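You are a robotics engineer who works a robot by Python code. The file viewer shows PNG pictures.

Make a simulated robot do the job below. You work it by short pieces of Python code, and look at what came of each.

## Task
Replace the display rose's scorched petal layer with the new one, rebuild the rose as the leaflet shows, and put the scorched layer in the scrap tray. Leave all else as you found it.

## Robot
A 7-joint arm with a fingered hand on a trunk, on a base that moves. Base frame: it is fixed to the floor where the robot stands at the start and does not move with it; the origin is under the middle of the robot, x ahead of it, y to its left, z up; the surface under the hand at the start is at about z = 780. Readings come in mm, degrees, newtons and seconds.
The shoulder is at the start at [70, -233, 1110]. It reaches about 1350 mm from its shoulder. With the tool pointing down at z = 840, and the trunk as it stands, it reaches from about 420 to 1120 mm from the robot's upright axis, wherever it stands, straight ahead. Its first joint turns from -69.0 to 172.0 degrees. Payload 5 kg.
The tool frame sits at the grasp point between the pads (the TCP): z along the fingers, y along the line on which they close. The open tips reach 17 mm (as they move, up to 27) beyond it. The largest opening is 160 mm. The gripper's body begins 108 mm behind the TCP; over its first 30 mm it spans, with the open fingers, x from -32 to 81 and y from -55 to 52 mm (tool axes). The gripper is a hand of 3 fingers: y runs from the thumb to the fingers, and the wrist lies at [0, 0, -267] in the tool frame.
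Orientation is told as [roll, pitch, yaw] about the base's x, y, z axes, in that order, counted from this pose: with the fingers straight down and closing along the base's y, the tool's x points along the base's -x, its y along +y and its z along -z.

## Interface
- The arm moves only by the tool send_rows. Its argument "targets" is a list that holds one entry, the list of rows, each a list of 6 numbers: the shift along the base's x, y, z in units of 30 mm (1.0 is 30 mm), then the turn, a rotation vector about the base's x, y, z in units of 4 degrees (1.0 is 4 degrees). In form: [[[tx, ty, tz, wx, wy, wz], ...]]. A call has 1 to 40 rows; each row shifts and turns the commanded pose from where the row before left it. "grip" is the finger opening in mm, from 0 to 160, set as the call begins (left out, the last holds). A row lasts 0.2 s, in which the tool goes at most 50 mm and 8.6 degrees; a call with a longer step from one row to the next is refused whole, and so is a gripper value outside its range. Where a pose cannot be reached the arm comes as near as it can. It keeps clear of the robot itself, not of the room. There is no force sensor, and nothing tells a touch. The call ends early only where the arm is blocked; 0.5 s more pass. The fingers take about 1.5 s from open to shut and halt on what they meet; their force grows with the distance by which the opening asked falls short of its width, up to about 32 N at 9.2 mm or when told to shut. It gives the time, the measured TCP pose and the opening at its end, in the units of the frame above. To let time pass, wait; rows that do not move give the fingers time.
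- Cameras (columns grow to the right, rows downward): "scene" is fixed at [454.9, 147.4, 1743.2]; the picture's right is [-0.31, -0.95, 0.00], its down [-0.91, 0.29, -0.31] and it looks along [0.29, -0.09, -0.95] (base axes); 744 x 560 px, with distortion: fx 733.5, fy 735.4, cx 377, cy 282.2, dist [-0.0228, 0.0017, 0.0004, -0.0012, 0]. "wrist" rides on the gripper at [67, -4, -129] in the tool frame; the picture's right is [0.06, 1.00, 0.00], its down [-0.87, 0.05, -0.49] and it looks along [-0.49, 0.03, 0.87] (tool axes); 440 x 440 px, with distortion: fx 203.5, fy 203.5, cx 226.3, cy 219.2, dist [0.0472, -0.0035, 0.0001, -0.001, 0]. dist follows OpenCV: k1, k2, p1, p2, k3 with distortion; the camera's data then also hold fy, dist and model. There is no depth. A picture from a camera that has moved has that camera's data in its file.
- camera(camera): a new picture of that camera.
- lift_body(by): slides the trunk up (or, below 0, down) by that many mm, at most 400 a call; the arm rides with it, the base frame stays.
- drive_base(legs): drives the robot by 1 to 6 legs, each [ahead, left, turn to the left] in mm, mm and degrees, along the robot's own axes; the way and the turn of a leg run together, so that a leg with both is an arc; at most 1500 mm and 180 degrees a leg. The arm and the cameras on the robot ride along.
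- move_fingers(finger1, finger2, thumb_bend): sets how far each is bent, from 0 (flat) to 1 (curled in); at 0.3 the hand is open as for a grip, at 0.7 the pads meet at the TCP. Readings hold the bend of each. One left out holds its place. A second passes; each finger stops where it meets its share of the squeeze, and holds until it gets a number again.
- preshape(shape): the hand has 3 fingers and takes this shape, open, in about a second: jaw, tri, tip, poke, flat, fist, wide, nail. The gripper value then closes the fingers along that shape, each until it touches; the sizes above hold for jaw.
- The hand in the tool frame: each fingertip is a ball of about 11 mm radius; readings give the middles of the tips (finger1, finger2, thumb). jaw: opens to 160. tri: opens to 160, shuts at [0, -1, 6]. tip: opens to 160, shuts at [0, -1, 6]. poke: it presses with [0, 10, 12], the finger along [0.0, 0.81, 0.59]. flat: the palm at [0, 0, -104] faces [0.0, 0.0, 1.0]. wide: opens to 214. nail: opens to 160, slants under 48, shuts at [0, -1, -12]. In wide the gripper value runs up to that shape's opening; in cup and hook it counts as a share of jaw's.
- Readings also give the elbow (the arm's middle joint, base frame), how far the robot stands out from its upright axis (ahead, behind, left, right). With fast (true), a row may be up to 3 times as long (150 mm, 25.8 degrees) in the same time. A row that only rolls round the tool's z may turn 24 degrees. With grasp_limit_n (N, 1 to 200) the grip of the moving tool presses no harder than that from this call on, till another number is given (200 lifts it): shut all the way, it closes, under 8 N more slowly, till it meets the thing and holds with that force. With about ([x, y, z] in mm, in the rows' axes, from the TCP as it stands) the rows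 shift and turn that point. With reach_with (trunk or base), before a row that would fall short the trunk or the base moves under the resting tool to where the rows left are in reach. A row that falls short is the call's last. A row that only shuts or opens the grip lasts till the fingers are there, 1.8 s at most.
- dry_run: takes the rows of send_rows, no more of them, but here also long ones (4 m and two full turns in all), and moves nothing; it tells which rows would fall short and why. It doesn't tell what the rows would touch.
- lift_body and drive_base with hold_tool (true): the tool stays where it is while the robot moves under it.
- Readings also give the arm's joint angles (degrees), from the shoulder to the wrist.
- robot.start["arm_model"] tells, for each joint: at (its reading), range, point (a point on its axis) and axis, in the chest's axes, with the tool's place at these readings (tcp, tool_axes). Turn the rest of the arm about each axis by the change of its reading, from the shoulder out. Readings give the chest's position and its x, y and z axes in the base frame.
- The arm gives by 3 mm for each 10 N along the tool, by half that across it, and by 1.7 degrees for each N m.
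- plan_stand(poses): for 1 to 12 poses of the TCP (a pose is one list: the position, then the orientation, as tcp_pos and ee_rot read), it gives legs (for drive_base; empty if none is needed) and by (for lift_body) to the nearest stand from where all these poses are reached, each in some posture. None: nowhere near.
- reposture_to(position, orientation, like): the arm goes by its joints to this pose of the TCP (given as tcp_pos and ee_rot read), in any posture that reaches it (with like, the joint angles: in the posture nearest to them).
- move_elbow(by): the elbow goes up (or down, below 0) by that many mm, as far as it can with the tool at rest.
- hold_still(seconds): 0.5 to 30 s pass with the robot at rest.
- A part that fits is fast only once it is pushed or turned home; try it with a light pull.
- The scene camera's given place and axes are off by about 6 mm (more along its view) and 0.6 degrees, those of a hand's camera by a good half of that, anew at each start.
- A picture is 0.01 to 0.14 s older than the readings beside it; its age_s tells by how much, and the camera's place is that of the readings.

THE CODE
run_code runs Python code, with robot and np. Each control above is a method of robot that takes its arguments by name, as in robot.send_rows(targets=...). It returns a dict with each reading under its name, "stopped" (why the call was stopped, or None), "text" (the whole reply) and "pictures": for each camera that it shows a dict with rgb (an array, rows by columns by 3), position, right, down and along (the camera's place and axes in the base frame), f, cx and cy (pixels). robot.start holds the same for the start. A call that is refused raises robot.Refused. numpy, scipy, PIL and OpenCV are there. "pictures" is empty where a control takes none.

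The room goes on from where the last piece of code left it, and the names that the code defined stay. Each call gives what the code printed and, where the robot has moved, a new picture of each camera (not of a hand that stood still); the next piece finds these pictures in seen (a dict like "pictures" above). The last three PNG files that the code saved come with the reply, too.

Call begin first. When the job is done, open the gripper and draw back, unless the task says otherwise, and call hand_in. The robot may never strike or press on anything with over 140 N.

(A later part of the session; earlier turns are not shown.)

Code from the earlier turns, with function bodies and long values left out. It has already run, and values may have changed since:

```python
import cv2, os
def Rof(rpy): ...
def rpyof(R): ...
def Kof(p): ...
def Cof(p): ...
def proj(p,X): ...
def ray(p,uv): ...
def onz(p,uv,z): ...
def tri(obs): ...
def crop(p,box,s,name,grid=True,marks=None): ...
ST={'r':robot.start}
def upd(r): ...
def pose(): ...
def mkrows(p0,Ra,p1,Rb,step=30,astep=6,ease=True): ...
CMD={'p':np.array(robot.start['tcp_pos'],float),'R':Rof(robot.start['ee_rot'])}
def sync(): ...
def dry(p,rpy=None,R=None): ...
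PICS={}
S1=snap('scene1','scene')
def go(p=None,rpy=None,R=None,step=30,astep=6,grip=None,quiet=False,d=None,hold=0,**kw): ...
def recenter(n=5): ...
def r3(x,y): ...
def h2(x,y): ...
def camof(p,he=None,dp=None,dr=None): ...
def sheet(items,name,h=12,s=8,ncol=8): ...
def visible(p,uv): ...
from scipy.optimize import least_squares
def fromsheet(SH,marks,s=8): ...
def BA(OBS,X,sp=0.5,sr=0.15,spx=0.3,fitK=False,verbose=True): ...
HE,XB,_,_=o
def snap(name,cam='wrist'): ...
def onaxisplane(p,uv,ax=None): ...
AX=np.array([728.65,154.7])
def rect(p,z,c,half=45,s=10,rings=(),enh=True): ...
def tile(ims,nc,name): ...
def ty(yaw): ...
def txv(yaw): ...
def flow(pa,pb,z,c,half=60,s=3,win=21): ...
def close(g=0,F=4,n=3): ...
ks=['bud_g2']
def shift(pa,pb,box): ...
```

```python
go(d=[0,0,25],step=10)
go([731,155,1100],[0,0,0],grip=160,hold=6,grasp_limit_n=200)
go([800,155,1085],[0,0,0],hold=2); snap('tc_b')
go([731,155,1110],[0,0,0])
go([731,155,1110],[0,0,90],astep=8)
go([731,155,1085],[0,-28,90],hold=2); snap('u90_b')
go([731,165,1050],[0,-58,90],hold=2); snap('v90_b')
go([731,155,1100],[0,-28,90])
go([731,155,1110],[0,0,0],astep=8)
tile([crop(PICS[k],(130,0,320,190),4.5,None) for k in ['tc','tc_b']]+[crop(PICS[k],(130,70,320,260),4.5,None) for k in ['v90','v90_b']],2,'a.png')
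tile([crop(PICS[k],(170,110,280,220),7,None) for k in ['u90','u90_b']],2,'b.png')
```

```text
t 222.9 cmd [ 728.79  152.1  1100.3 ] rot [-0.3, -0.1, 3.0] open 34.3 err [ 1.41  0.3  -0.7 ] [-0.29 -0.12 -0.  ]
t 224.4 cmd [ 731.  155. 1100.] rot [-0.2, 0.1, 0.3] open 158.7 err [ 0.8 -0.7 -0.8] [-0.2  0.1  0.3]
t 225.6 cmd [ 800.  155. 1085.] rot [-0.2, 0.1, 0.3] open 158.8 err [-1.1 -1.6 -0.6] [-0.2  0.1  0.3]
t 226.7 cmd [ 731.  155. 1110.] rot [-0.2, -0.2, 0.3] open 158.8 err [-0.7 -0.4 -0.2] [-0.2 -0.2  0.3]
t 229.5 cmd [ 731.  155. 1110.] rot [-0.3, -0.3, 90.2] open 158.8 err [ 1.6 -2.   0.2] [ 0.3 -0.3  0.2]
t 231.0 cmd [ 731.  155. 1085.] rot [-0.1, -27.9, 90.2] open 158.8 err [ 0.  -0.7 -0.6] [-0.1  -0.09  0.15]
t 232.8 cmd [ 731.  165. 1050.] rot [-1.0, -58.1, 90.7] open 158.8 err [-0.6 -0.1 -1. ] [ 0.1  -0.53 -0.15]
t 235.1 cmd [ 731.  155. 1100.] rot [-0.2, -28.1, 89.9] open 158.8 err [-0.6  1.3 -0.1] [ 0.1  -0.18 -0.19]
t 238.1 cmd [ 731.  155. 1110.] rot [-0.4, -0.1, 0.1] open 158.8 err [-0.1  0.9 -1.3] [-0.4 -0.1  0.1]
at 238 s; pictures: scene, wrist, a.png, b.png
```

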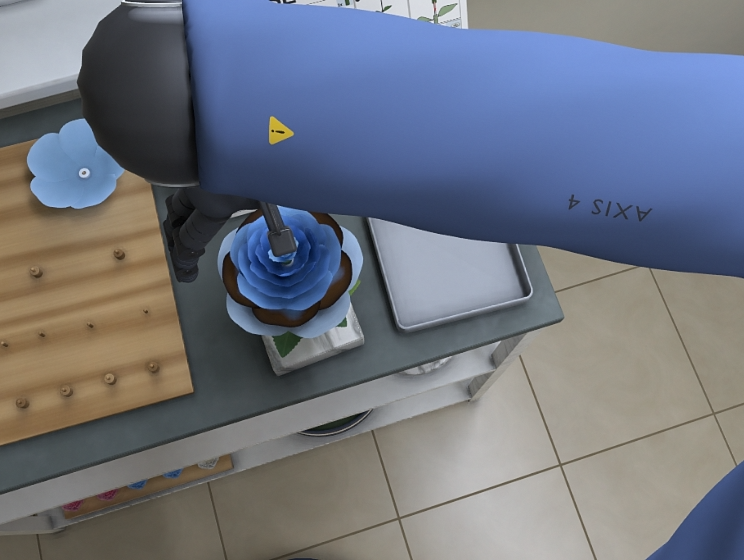

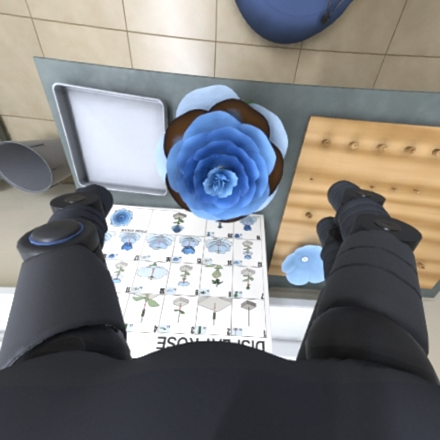

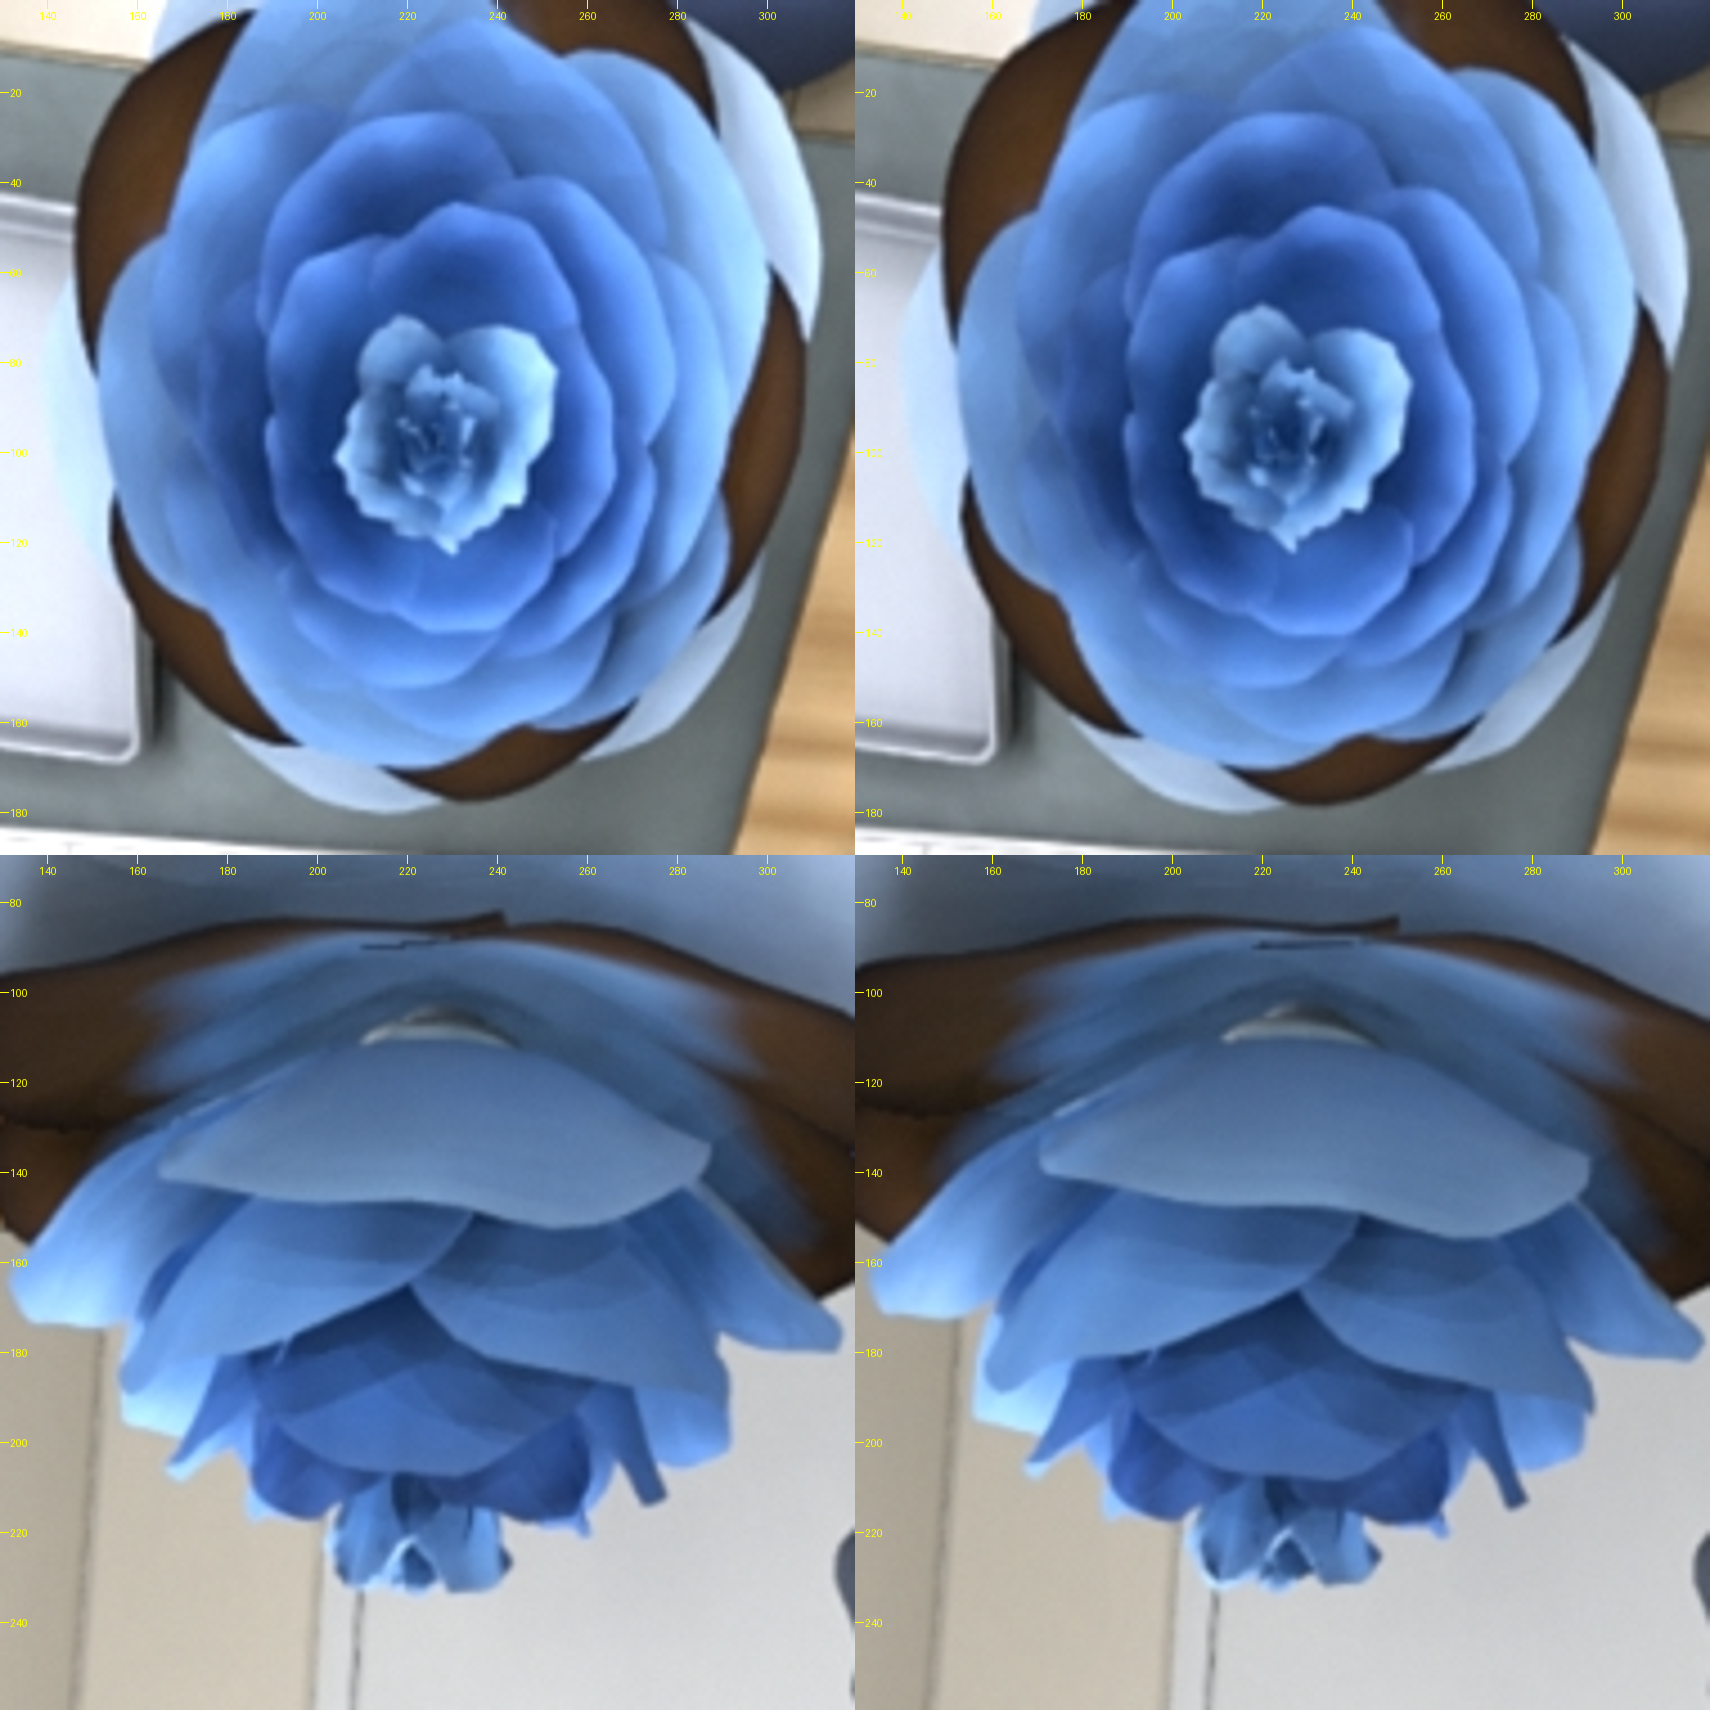

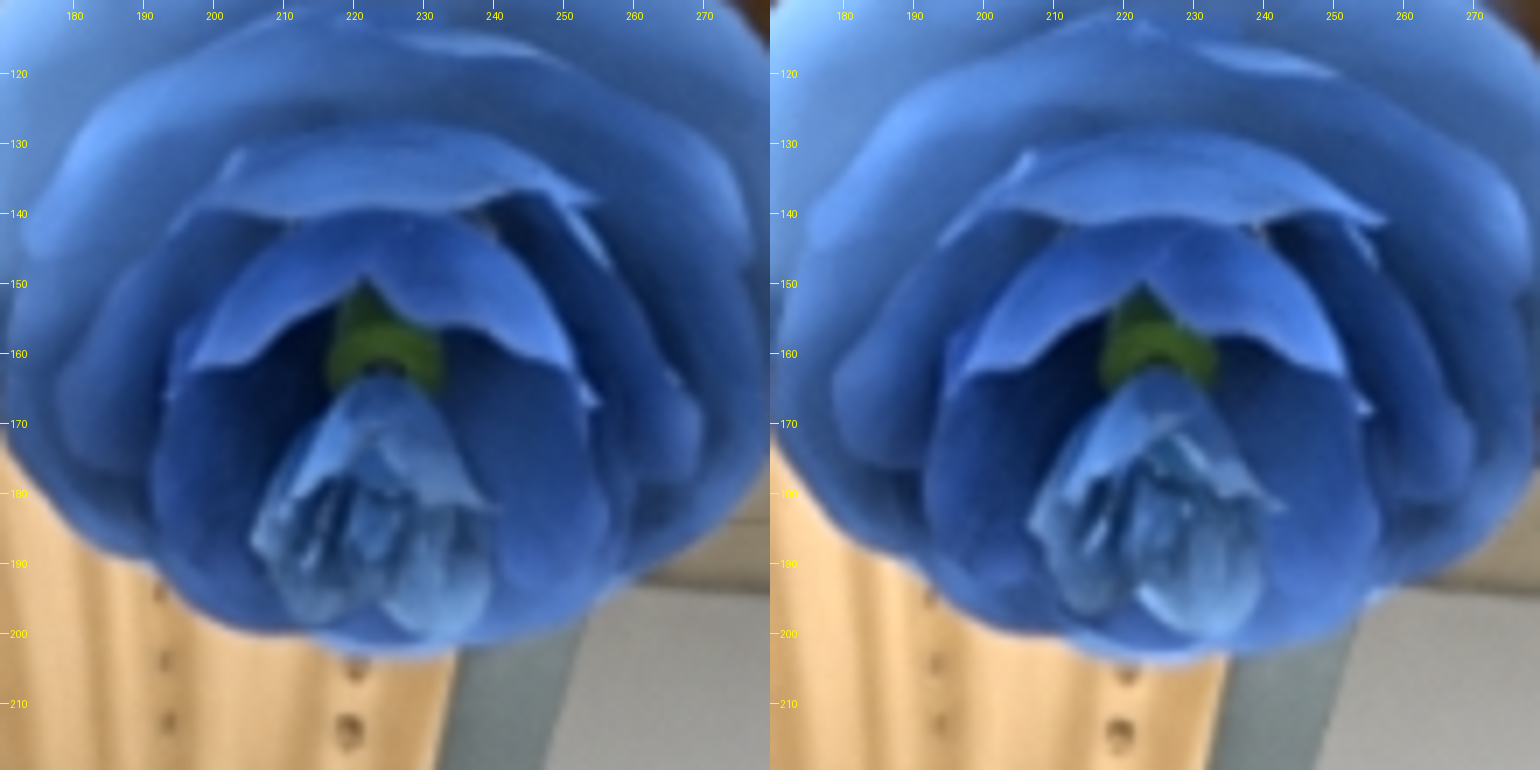

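```python
def circ(t):
    t=np.array(t); A=np.c_[2*t[:,:2],np.ones(3)]; b=(t[:,:2]**2).sum(1); s=np.linalg.solve(A,b); return s[:2],np.sqrt(s[2]+s[:2]@s[:2])
c=AX-3*ty(3)
go([*c,1095],[0,0,3],grip=30,hold=8)
ks=[]
for z in [1079,1076.5,1074,1071.5,1069.5]:
    go([*c,z],step=5,quiet=True)
    r=close(2,1.5); t=np.array(r['fingertips']); print('   z',z,'ball z',z-t[:,2],circ(t)); snap(f'pr{z}'); ks.append(f'pr{z}')
    go(grip=30,hold=4,quiet=True,grasp_limit_n=10)
tile([crop(PICS[k],(180,160,270,250),6,None) for k in ks],3,'a.png')
```

```text
t 241.0 cmd [ 728.81  151.7  1095.  ] rot [-0.2, -0.2, 3.1] open 27.9 err [-0.11  0.1  -0.6 ] [-0.19 -0.21  0.1 ]
t 245.1 open 6.3 [[14.7, 14.9, 7.3], [-15.3, 13.9, 5.8], [-0.7, -14.5, 4.8]] [0.67, 0.68, 0.69] err [ 0.39  0.2  -0.2 ] [-0.29 -0.22  0.1 ]
   z 1079 ball z [1071.7 1073.2 1074.2] (array([0.05, 3.84]), np.float64(18.354830454776494))
t 249.9 open 10.9 [[14.6, 17.9, 7.0], [-15.1, 17.6, 6.2], [0.2, -19.7, 5.2]] [0.66, 0.67, 0.67] err [0.99 0.2  0.1 ] [-0.29 -0.22  0.1 ]
   z 1076.5 ball z [1069.5 1070.3 1071.3] (array([-0.09,  1.97]), np.float64(21.670686308812463))
t 254.8 open 16.8 [[14.9, 19.3, 7.3], [-15.6, 18.4, 7.0], [0.1, -21.3, 4.6]] [0.65, 0.66, 0.66] err [ 0.79 -0.2  -0.4 ] [-0.29 -0.22  0.1 ]
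   z 1074 ball z [1066.7 1067.  1069.4] (array([0.16, 1.68]), np.float64(22.976920313693824))
t 259.4 open 16.5 [[14.7, 19.9, 5.2], [-15.2, 13.5, 7.0], [0.6, -21.7, 4.7]] [0.65, 0.68, 0.65] err [-0.21  0.4   0.3 ] [-0.09 -0.21  0.1 ]
   z 1071.5 ball z [1066.3 1064.5 1066.8] (array([3.19, 0.61]), np.float64(22.46063511492997))
t 264.8 open 17.5 [[15.8, 21.9, 5.7], [-15.2, 11.7, 5.8], [0.1, -23.0, 4.5]] [0.64, 0.69, 0.64] err [ 0.89 -0.1   0.5 ] [-0.09 -0.11  0.1 ]
   z 1069.5 ball z [1063.8 1063.7 1065. ] (array([5.76, 0.22]), np.float64(23.896141622535477))
at 267 s; pictures: scene, wrist, a.png
```

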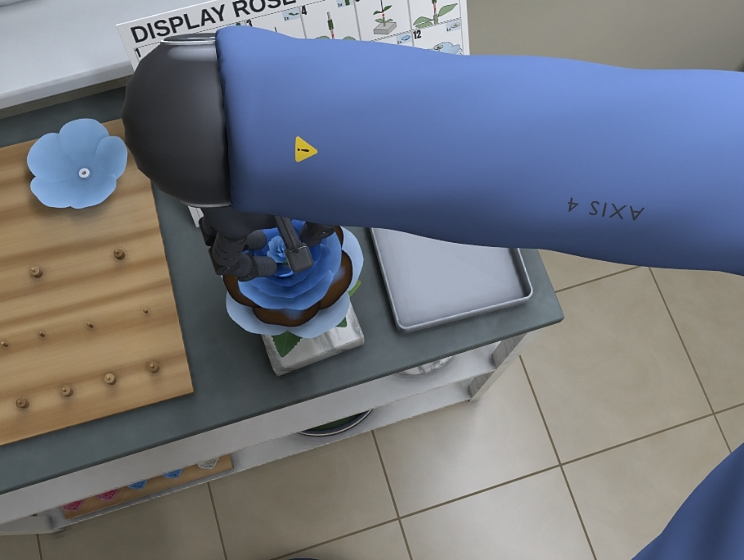

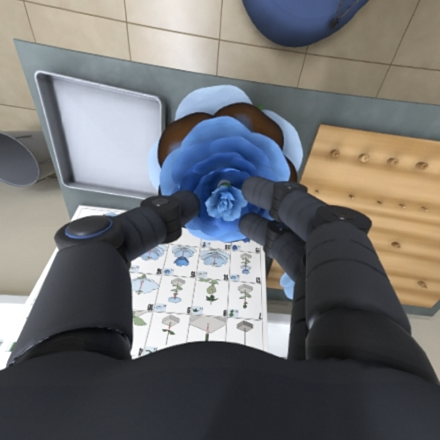

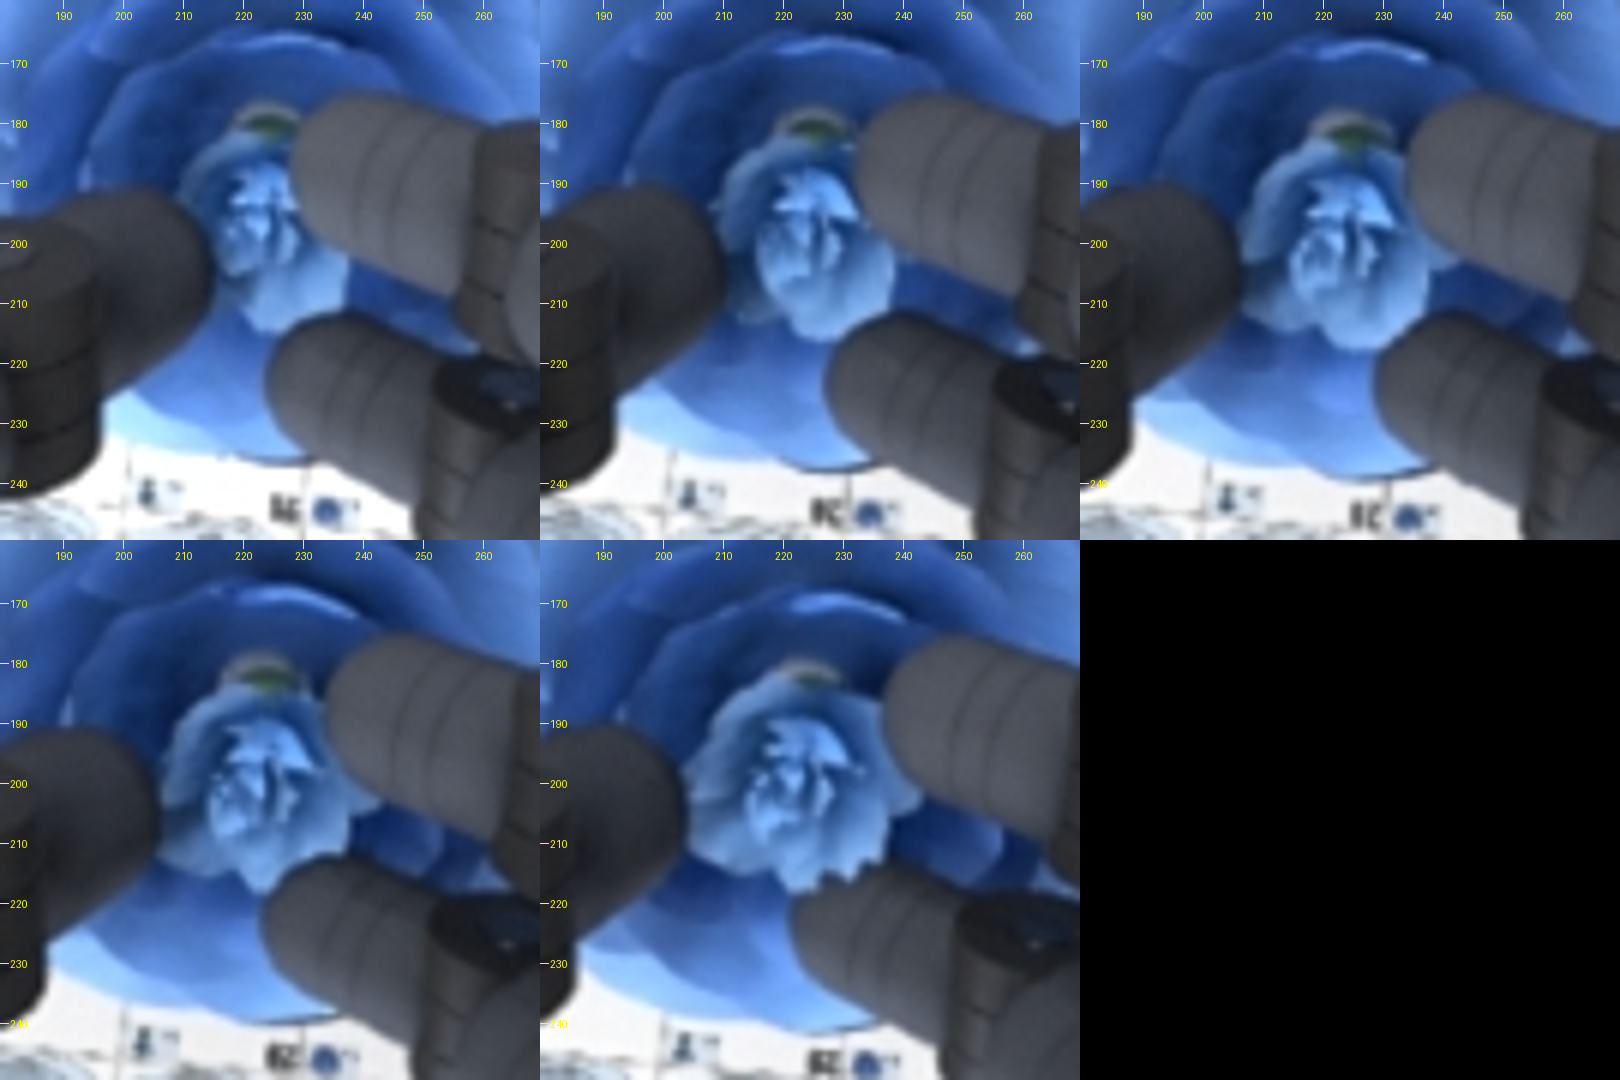

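```python
LEAF_P=np.array([898.3,-158,787.5]); _d=np.array([1057.9-898.3,0,1041.75-787.5]); LEAF_N=np.cross(_d/np.linalg.norm(_d),[0,1,0])
def world_pt(p,uv):
    o,d=ray(p,uv)
    t=((LEAF_P-o)@LEAF_N)/(d@LEAF_N); Q=o+t*d
    if t>0 and -160<Q[1]<268 and 787<Q[2]<1040: return Q,'leaf'
    if d[2]>-0.05: return o+d*900,'far'
    Q=o+d*(786-o[2])/d[2]
    if 615<Q[0]<1130 and -185<Q[1]<830: return Q,'table'
    if Q[0]<=615 or Q[1]<=-185: return o+d*(0-o[2])/d[2],'floor'
    return o+d*600,'far'
def gray(p): return cv2.cvtColor(p['rgb'],cv2.COLOR_RGB2GRAY)
def handmask(p):
    a=p['rgb'].astype(int); m=((a.max(2)<105)&(a[...,2]>=a[...,1])&(a[...,2]>=a[...,0]-6)).astype(np.uint8)
    m=cv2.morphologyEx(m,cv2.MORPH_OPEN,np.ones((5,5),np.uint8)); m[338:]=1
    return cv2.dilate(m,np.ones((19,19),np.uint8))
def bluemask(p):
    a=p['rgb'].astype(int); m=(a[...,2]-a[...,0]>38).astype(np.uint8)
    m=cv2.morphologyEx(m,cv2.MORPH_CLOSE,np.ones((15,15),np.uint8)); m=cv2.morphologyEx(m,cv2.MORPH_OPEN,np.ones((35,35),np.uint8))
    return cv2.dilate(m,np.ones((31,31),np.uint8))
def nrm(g):
    g=g.astype(np.float32); h=g-cv2.GaussianBlur(g,(0,0),5); return np.clip(128+h*3,0,255).astype(np.uint8)
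def vodo(pa,pb,show=False):
    """true tool pose of pb minus its commanded pose, taking pa as right"""
    m=1-np.maximum.reduce([handmask(pa),handmask(pb),bluemask(pa),bluemask(pb)]); m[:8]=0;m[:,:8]=0;m[:,-8:]=0
    A,B=nrm(gray(pa)),nrm(gray(pb))
    f=cv2.goodFeaturesToTrack(gray(pa),300,0.003,6,mask=m.astype(np.uint8),blockSize=5).reshape(-1,2)
    Wp=[world_pt(pa,u) for u in f]; keep=[i for i,w in enumerate(Wp) if w[1]!='far']; f=f[keep]; Xw=np.array([Wp[i][0] for i in keep])
    g0=proj(pb,Xw).astype(np.float32)
    g,st,er=cv2.calcOpticalFlowPyrLK(A,B,f.astype(np.float32),g0.copy(),winSize=(13,13),maxLevel=1,flags=cv2.OPTFLOW_USE_INITIAL_FLOW,criteria=(3,50,1e-3))
    ok=st.ravel()==1; g=g.reshape(-1,2)[ok];Xw=Xw[ok]
    def res(x): return (proj(camof(pb,HE,x[:3],x[3:]),Xw)-g).ravel()
    s=least_squares(res,np.zeros(6),loss='cauchy',f_scale=0.1)
    if show: crop(pb,(0,0,440,440),2,'c.png',marks=g)
    return s.x,np.median(np.abs(s.fun)),len(g)
for k in ['bud_d','bud_g2','bud_m0','bud_m1','bud_m2','bud_d1076','bud_d1072','bud_d1070','bud_d1068','bud_g','bud_l0','bud_l1','bud_l2','pr1079','pr1074','pr1069.5']:
    print(k,PICS[k]['cp'][2],vodo(PICS['bud_o'],PICS[k],show=(k=='bud_m0')))
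```

```text
bud_d 1069.3 (array([-0.55, -0.42, -0.  ,  0.01, -0.02,  0.01]), np.float64(0.08303772521686881), 147)
bud_g2 1069.3 (array([ 0.07,  0.05,  0.72,  0.06, -0.04, -0.  ]), np.float64(0.10303504721890988), 142)
bud_m0 1071.3 (array([ 0.15, -0.32, -0.87,  0.03, -0.04,  0.01]), np.float64(0.09030645741840715), 142)
bud_m1 1073.3 (array([-0.09, -0.92,  0.71,  0.1 ,  0.04,  0.  ]), np.float64(0.0823311414048078), 136)
bud_m2 1075.3 (array([-0.14, -0.36, -0.98,  0.09,  0.02,  0.  ]), np.float64(0.0658849913108952), 133)
bud_d1076 1076.0 (array([-0.44,  0.21,  0.13, -0.  ,  0.03, -0.  ]), np.float64(0.06765845340362375), 149)
bud_d1072 1072.0 (array([-0.17, -0.13,  0.24,  0.01,  0.  , -0.01]), np.float64(0.08263198854561438), 148)
bud_d1070 1070.0 (array([ 0.3 ,  0.19,  0.15, -0.02,  0.  , -0.01]), np.float64(0.09426800175143057), 148)
bud_d1068 1068.0 (array([-0.68, -0.36,  0.66, -0.03, -0.03,  0.01]), np.float64(0.10511676622843424), 146)
bud_g 1068.5 (array([-0.13,  0.21,  1.39,  0.18, -0.04,  0.  ]), np.float64(0.09517380096411898), 140)
bud_l0 1071.0 (array([-0.46, -0.2 ,  1.08,  0.07, -0.  , -0.01]), np.float64(0.08641830929676075), 142)
bud_l1 1073.5 (array([-0.01, -0.01,  0.18,  0.01,  0.01,  0.01]), np.float64(0.06340830857627111), 139)
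bud_l2 1076.0 (array([-0.09, -0.5 ,  0.13,  0.06,  0.  ,  0.01]), np.float64(0.06994027264912006), 138)
pr1079 1079.0 (array([-0.6 ,  0.62,  0.16,  0.08, -0.06, -0.12]), np.float64(0.10586644077798724), 139)
pr1074 1074.0 (array([-0.16,  0.09, -0.33,  0.09, -0.06, -0.12]), np.float64(0.07170517778865815), 143)
pr1069.5 1069.5 (array([-0.45,  0.35,  0.56,  0.25,  0.04, -0.11]), np.float64(0.09668715590639465), 141)
at 267 s; pictures: c.png
```

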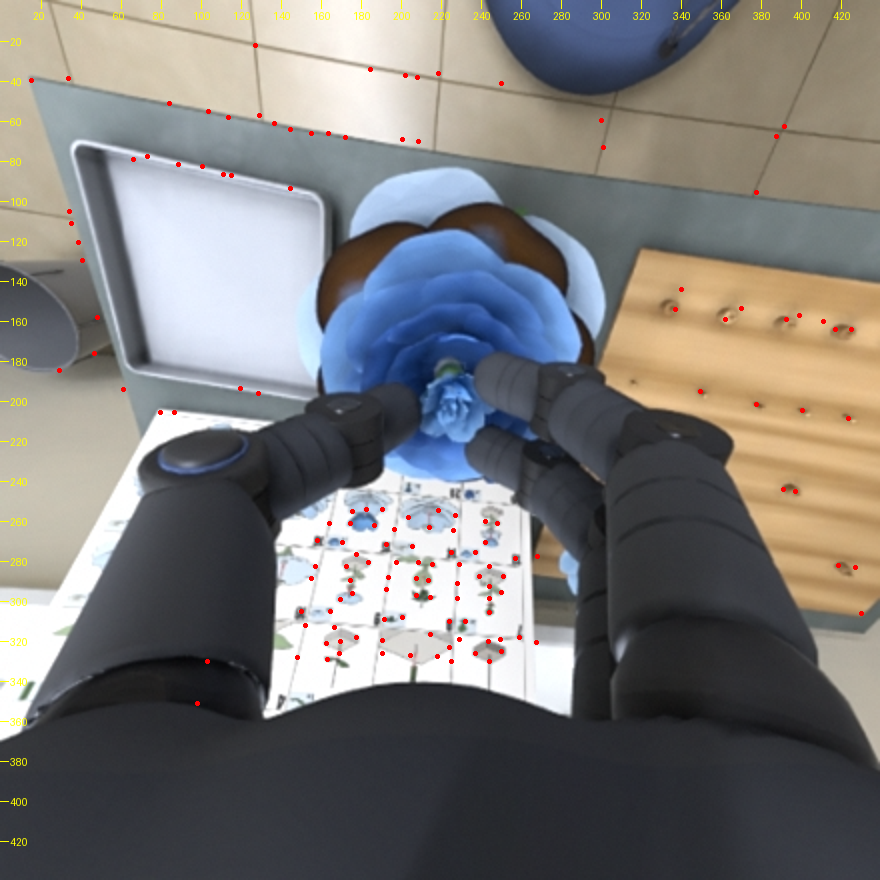

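```python
go(d=[0,0,3],step=1,hold=4,quiet=True); ref=snap('ref')
for i in range(4):
    r=go(d=[0,0,2],step=1,hold=1,quiet=True); a=snap('tmp'); print(r['time_s'],CMD['p'][2],vodo(ref,a)[0])
r=go(hold=5,quiet=True); a=snap('tmp'); print(r['time_s'],CMD['p'][2],vodo(ref,a)[0])
for i in range(4):
    r=go(d=[0,0,-2],step=1,hold=1,quiet=True); a=snap('tmp'); print(r['time_s'],CMD['p'][2],vodo(ref,a)[0])
r=go(hold=5,quiet=True); a=snap('tmp'); print(r['time_s'],CMD['p'][2],vodo(ref,a)[0])
for i in range(4):
    r=go(d=[0,0,1],step=1,hold=4,quiet=True); a=snap('tmp'); print(r['time_s'],CMD['p'][2],vodo(ref,a)[0])
```

```text
269.2 1074.5 [-0.33  0.24  0.09  0.01 -0.03  0.  ]
269.9 1076.5 [ 0.18  0.35  0.1  -0.   -0.02 -0.  ]
270.6 1078.5 [ 0.24  0.07  0.36 -0.   -0.    0.01]
271.3 1080.5 [-0.73  0.16  0.13  0.   -0.02  0.  ]
272.6 1080.5 [-0.58  0.07  0.05  0.01 -0.02  0.01]
273.4 1078.5 [-0.38  0.44  0.26 -0.   -0.03  0.  ]
274.1 1076.5 [ 0.06  0.7   0.85  0.01 -0.02  0.03]
274.8 1074.5 [ 0.02  0.08  0.57  0.   -0.02  0.  ]
275.5 1072.5 [ 0.07  0.42  0.58  0.02 -0.    0.01]
276.8 1072.5 [-0.05  0.47  0.6   0.02 -0.01  0.01]
277.9 1073.5 [-0.03  0.5  -0.4   0.01 -0.01  0.01]
279.0 1074.5 [-0.32  0.05 -0.15  0.02 -0.01 -0.  ]
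280.1 1075.5 [-0.35  0.56  0.36  0.   -0.01  0.01]
281.2 1076.5 [-0.24  0.5  -0.72  0.01 -0.01  0.02]
at 281 s; pictures: scene, wrist
```

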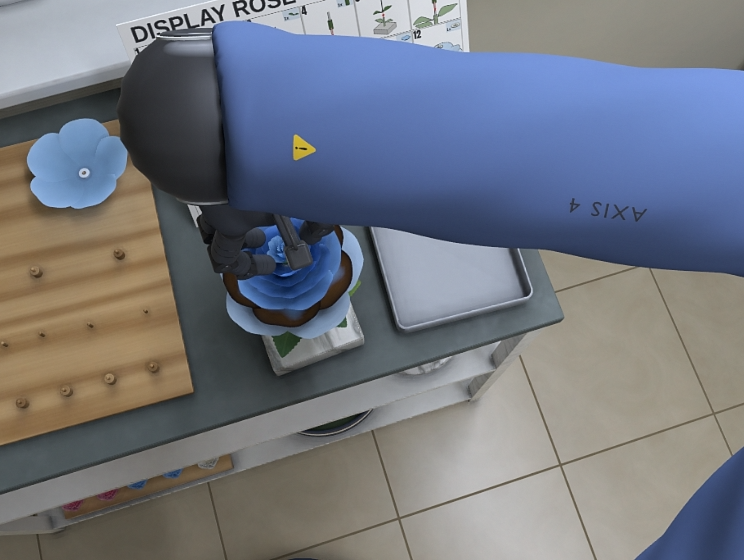

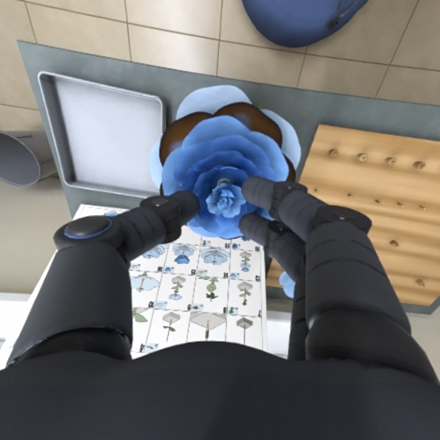

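```python
go(grip=27,hold=3,quiet=True)
go([*c,1069.5],step=2,hold=1); ref=snap('ref'); print(ST['r']['fingertips'])
r=close(15,6); g=snap('g'); print(circ(r['fingertips']),vodo(ref,g)[0],shift(ref,g,(217,194,231,211)))
ks=[ref,g]
for i in range(7):
    r=go(d=[0,0,1],step=0.5,hold=1,quiet=True); a=snap(f'x{i}'); ks.append(a); sh=shift(g,a,(218,195,231,210))
    print(CMD['p'][2],r['opening'],r['fingertips'],vodo(ref,a)[0][:3],sh)
    if sh[1]<-2.5: break
tile([crop(k,(180,160,270,250),5,None) for k in ks],3,'a.png')
```

```text
t 283.7 cmd [ 728.81  151.7  1069.5 ] rot [-0.2, -0.2, 3.1] open 27.0 err [-0.81 -0.4   0.4 ] [-0.19 -0.21  0.1 ]
[[14.1, 23.8, 6.5], [-15.2, 23.9, 6.6], [0.2, -26.3, 5.0]]
t 285.8 open 21.1 [[15.2, 20.8, 5.7], [-13.6, 20.4, 4.4], [-0.1, -18.3, 3.7]] [0.65, 0.65, 0.66] err [-0.61 -0.6   0.8 ] [-0.19 -0.21  0.1 ]
(array([1.03, 3.8 ]), np.float64(22.129040748402186)) [ 0.04 -0.4   0.48  0.07 -0.02 -0.02] [ 0.68 -0.02  0.97]
1070.5 20.7 [[15.2, 20.8, 5.7], [-13.6, 20.4, 4.4], [-0.3, -18.7, 4.6]] [-0.22 -0.84 -0.37] [0.24 0.03 0.98]
1071.5 19.3 [[14.9, 20.4, 6.8], [-13.6, 20.4, 4.4], [-0.3, -18.7, 4.6]] [-0.37 -0.47 -0.64] [ 0.14 -0.64  0.94]
1072.5 18.0 [[14.9, 20.4, 6.8], [-15.1, 18.8, 6.0], [-0.3, -18.7, 4.6]] [-1.   -0.87 -0.88] [-0.13 -0.86  0.95]
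1073.5 17.7 [[14.9, 20.4, 6.8], [-15.1, 18.8, 6.0], [-0.3, -18.7, 4.6]] [-0.17 -0.89 -1.32] [-0.07 -1.33  0.95]
1074.5 17.6 [[14.7, 19.2, 6.0], [-15.1, 18.8, 6.0], [-0.3, -18.7, 4.6]] [-0.54 -0.47 -1.87] [-0.26 -1.25  0.92]
1075.5 16.5 [[14.7, 19.2, 6.0], [-14.7, 18.5, 5.8], [0.1, -17.0, 4.0]] [-0.04 -0.63 -1.11] [-0.19 -2.13  0.86]
1076.5 14.3 [[15.2, 18.3, 4.9], [-14.7, 18.5, 5.8], [0.1, -17.0, 4.0]] [-0.77 -0.49 -0.98] [-0.26 -2.94  0.87]
at 291 s; pictures: scene, wrist, a.png
```

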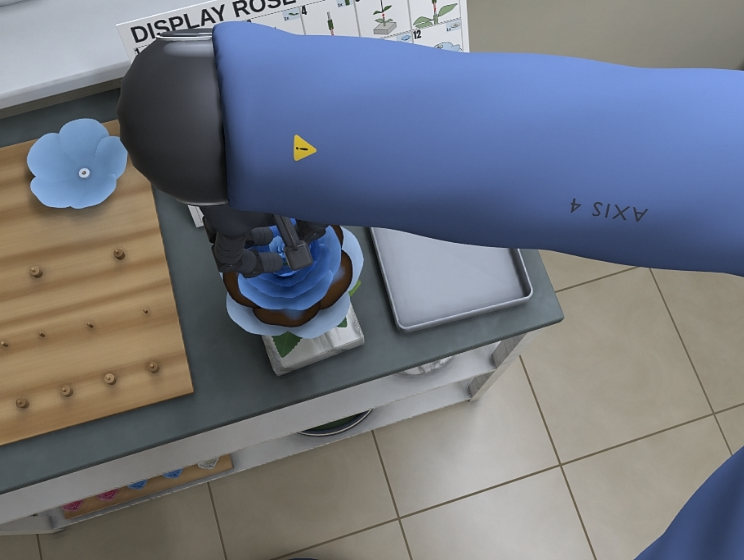

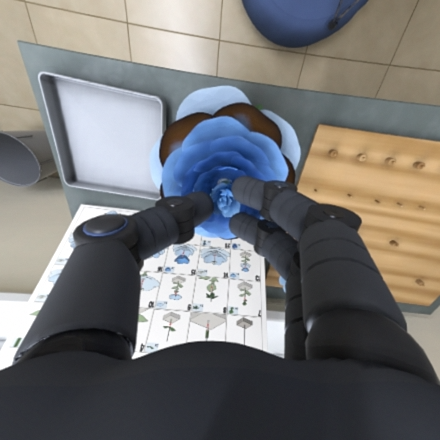

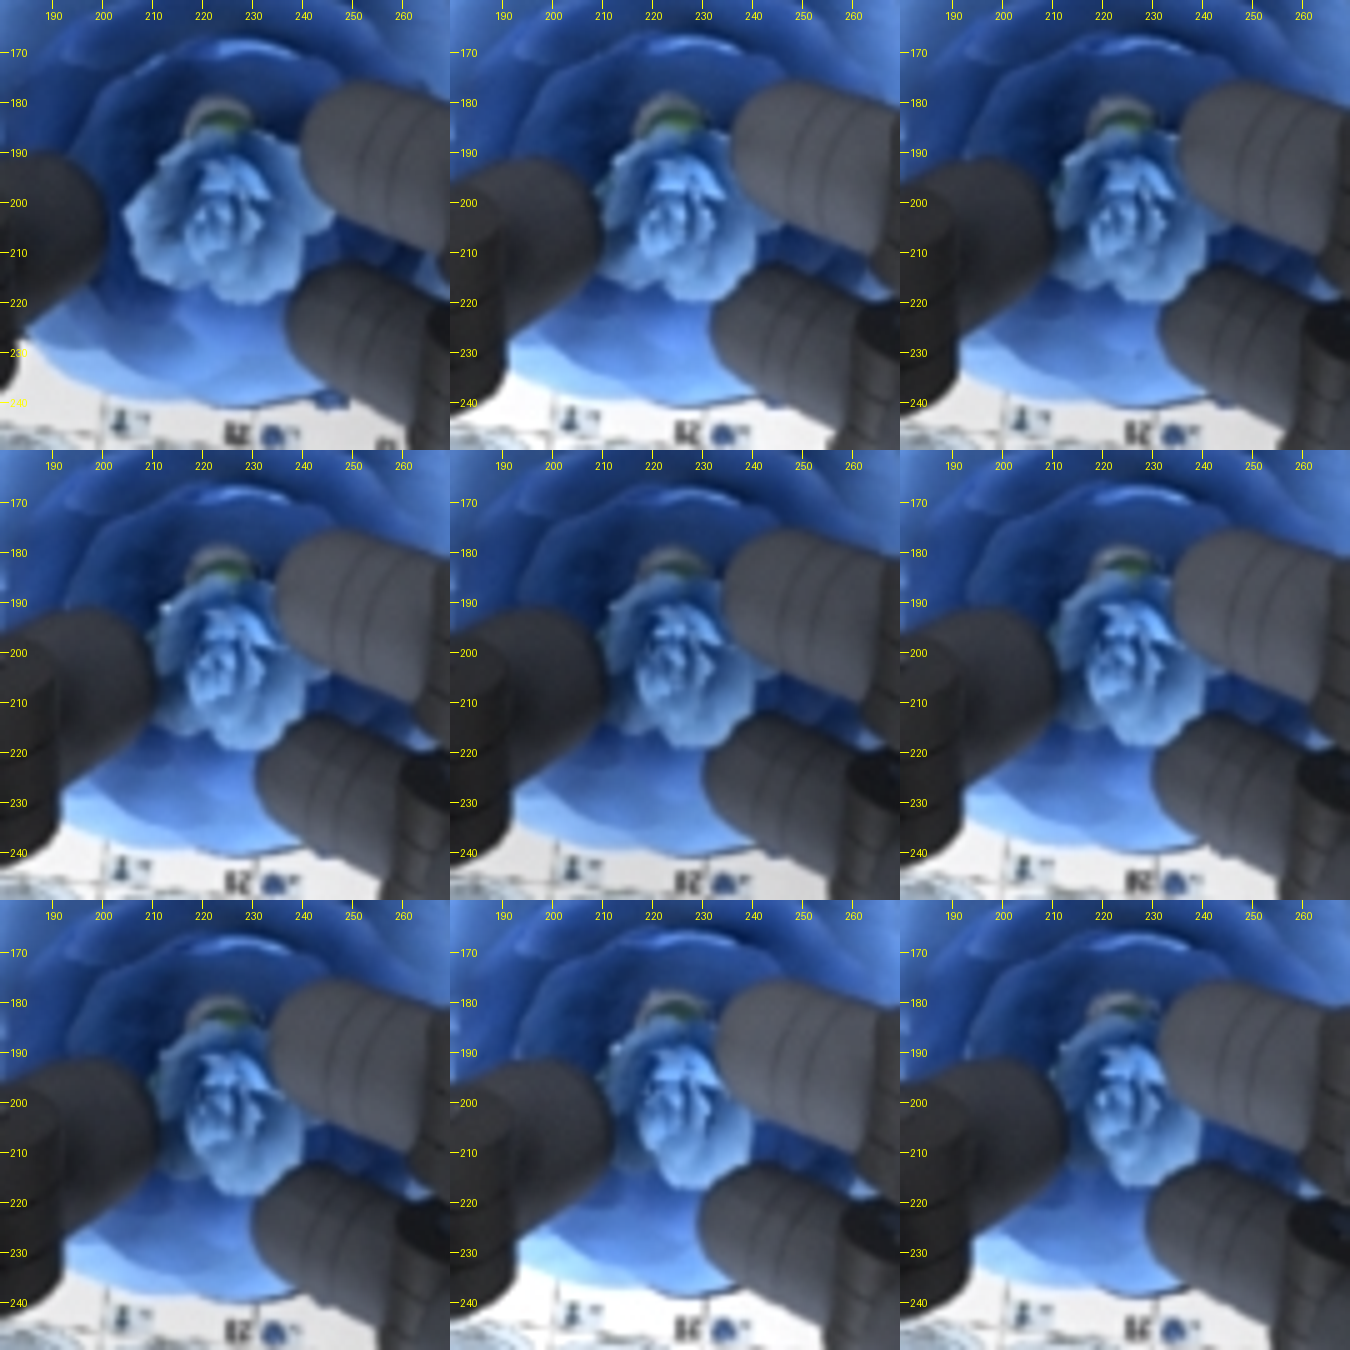

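```python
go(grip=27,hold=3,quiet=True)
go([*c,1068.8],step=2,hold=1); ref=snap('ref'); print(ST['r']['fingertips'])
r=close(11,12); g=snap('g'); print(circ(r['fingertips']),vodo(ref,g)[0],shift(ref,g,(217,194,231,211)))
r=go(hold=8,quiet=True); g2=snap('g2'); print(r['opening'],r['fingertips'],circ(r['fingertips']),vodo(ref,g2)[0])
r=go(d=[0,0,6],step=6,hold=0,quiet=True); a=snap('x0'); sh=shift(g2,a,(218,195,231,210))
print(CMD['p'][2],r['opening'],r['fingertips'],vodo(ref,a)[0][:3],sh)
tile([crop(k,(180,160,270,250),6,None) for k in [ref,g,g2,a]],2,'a.png')
```

```text
t 294.4 cmd [ 728.81  151.7  1068.8 ] rot [-0.2, -0.1, 3.1] open 27.8 err [-0.11 -0.4   0.  ] [-0.19 -0.11  0.1 ]
[[14.7, 24.5, 7.2], [-15.5, 23.6, 6.2], [1.0, -24.5, 4.3]]
t 298.3 open 20.8 [[14.6, 21.8, 5.4], [-15.5, 20.2, 5.0], [-0.2, -18.4, 3.9]] [0.64, 0.66, 0.66] err [0.39 0.9  1.2 ] [-0.19 -0.21  0.1 ]
(array([0.44, 4.19]), np.float64(22.59656661911075)) [ 0.5  -0.42  0.32  0.   -0.08 -0.02] [1.77 0.27 0.96]
20.8 [[14.6, 21.8, 5.4], [-15.5, 20.2, 5.0], [-0.2, -18.4, 3.9]] (array([0.44, 4.19]), np.float64(22.59656661911075)) [ 0.49 -0.39  0.31 -0.   -0.07 -0.03]
1074.8 18.8 [[14.9, 20.0, 6.0], [-15.2, 17.8, 5.4], [0.2, -16.5, 3.5]] [ 0.32 -0.61 -2.78] [-1.11 -0.85  0.89]
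at 301 s; pictures: scene, wrist, a.png
```

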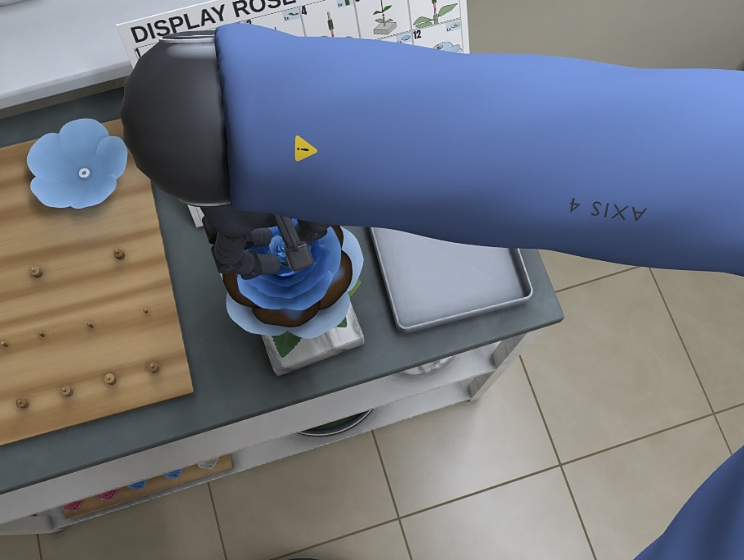

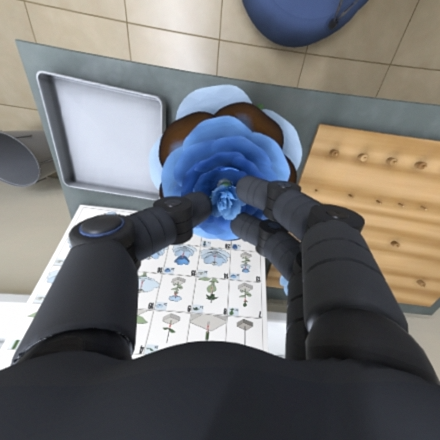

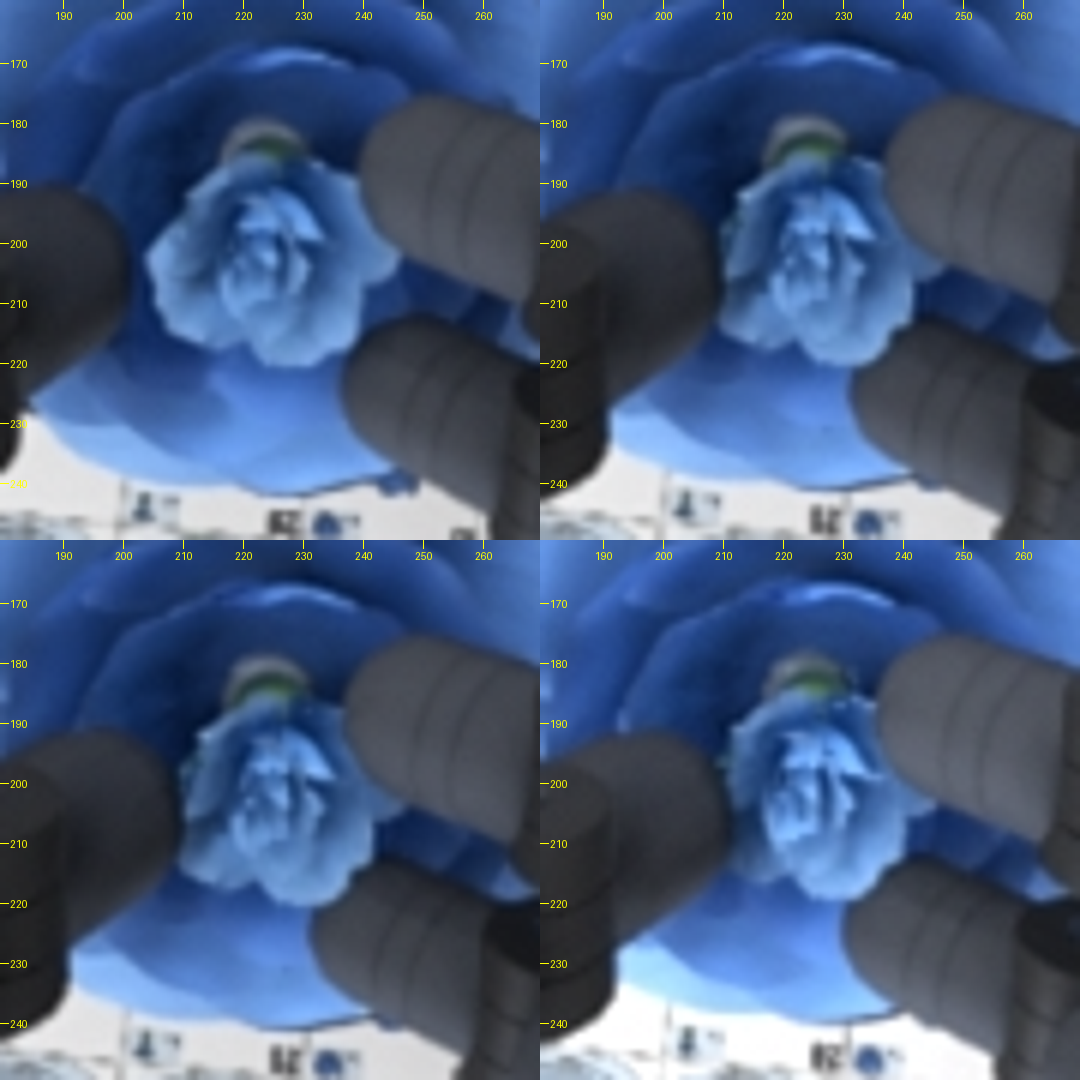

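```python
z=CMD['p'][2]; ks=[a]
for yw in [11,3,-5,3]:
    r=go([*(AX-3*ty(yw)),z],[0,0,yw],astep=8,quiet=True); b=snap(f'tw{len(ks)}'); ks.append(b)
    print(yw,r['time_s'],r['opening'],r['fingertips'],vodo(ref,b)[0],shift(g2,b,(218,195,231,210)))
    if r['opening']<15: break
tile([crop(k,(180,160,270,250),6,None) for k in ks],3,'a.png')
```

```text
11 301.6 14.8 [[14.2, 15.8, 4.2], [-15.0, 16.8, 6.5], [0.1, -14.5, 2.7]] [ 0.58  0.08  1.07 -0.06 -0.06 -0.1 ] [-5.17 -1.43  0.46]
at 302 s; pictures: scene, wrist, a.png
```

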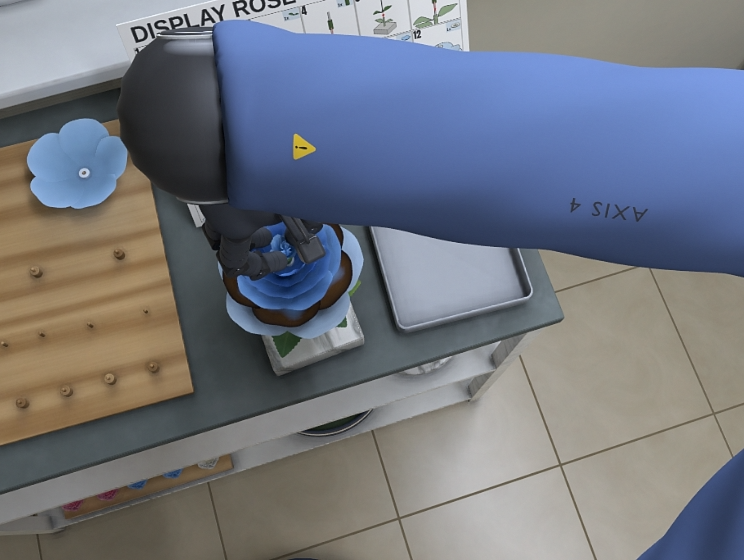

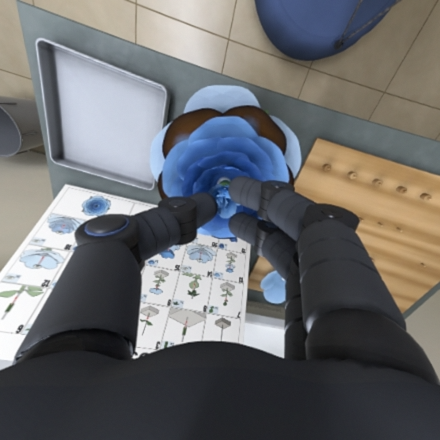

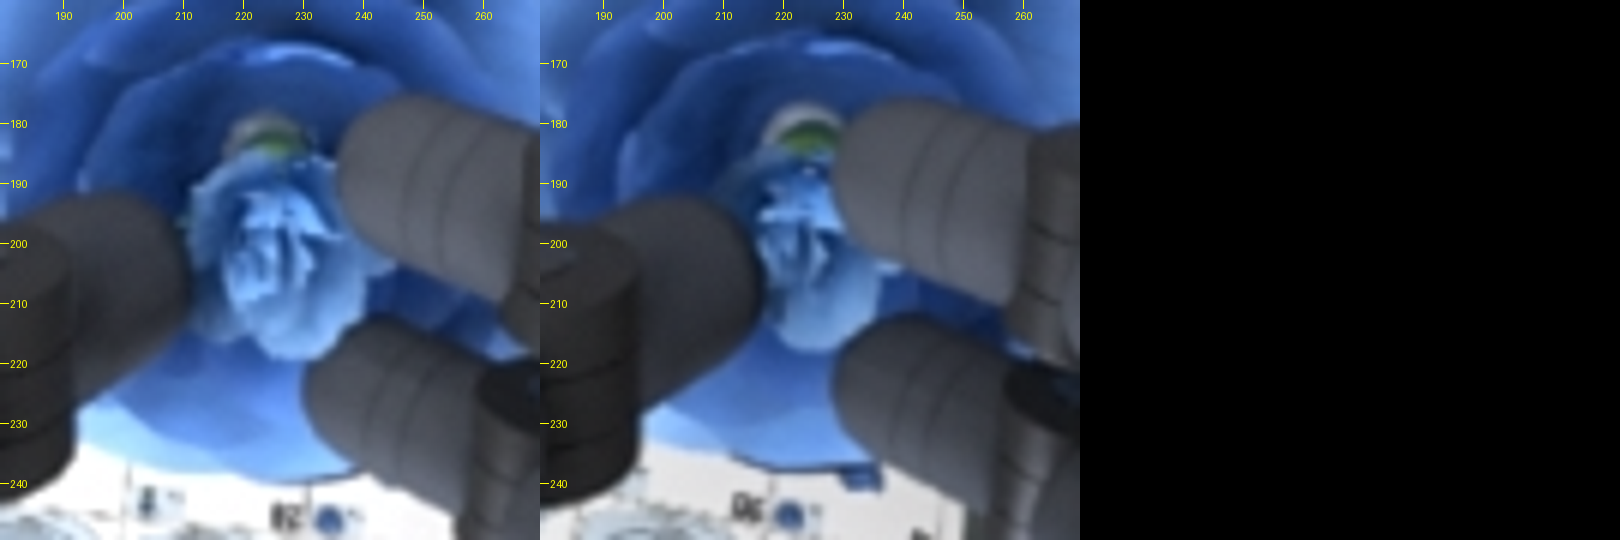

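```python
go(grip=30,hold=3,quiet=True)
go([*c,1076.5],[0,0,3],hold=2); a=snap('after1')
go([*c,1110],[0,0,3],step=10)
go([800,155,1085],[0,0,0],hold=2); snap('tc_c')
go([820,100,1130],[0,0,0]); s=snap('sc3','scene')
tile([rect(PICS[k],1060,AX,45,7,(14,26,38),enh=False) for k in ['tc','tc_b','tc_c']],3,'a.png')
tile([crop(p,(200,190,380,390),4,None) for p in [S1,s]],2,'b.png')
print(shift(S1,s,(268,350,300,380)),shift(S1,s,(335,325,370,355)))
```

```text
t 304.2 cmd [ 728.81  151.7  1076.5 ] rot [-0.1, 0.1, 3.1] open 30.7 err [ 0.49 -0.7  -0.4 ] [-0.11  0.09  0.1 ]
t 305.4 cmd [ 728.81  151.7  1110.  ] rot [-0.1, 0.1, 3.1] open 30.7 err [ 1.09  0.1  -0.4 ] [-0.11  0.09  0.1 ]
t 306.6 cmd [ 800.  155. 1085.] rot [-0.2, 0.2, -0.1] open 30.7 err [-0.6 -0.3 -1.3] [-0.2  0.2 -0.1]
t 307.6 cmd [ 820.  100. 1130.] rot [0.0, 0.0, 0.0] open 30.7 err [ 1.1  0.2 -1.7] [0. 0. 0.]
[2.07 5.57 0.62] [-4.79 -5.32  0.54]
at 308 s; pictures: scene, wrist, a.png, b.png
```

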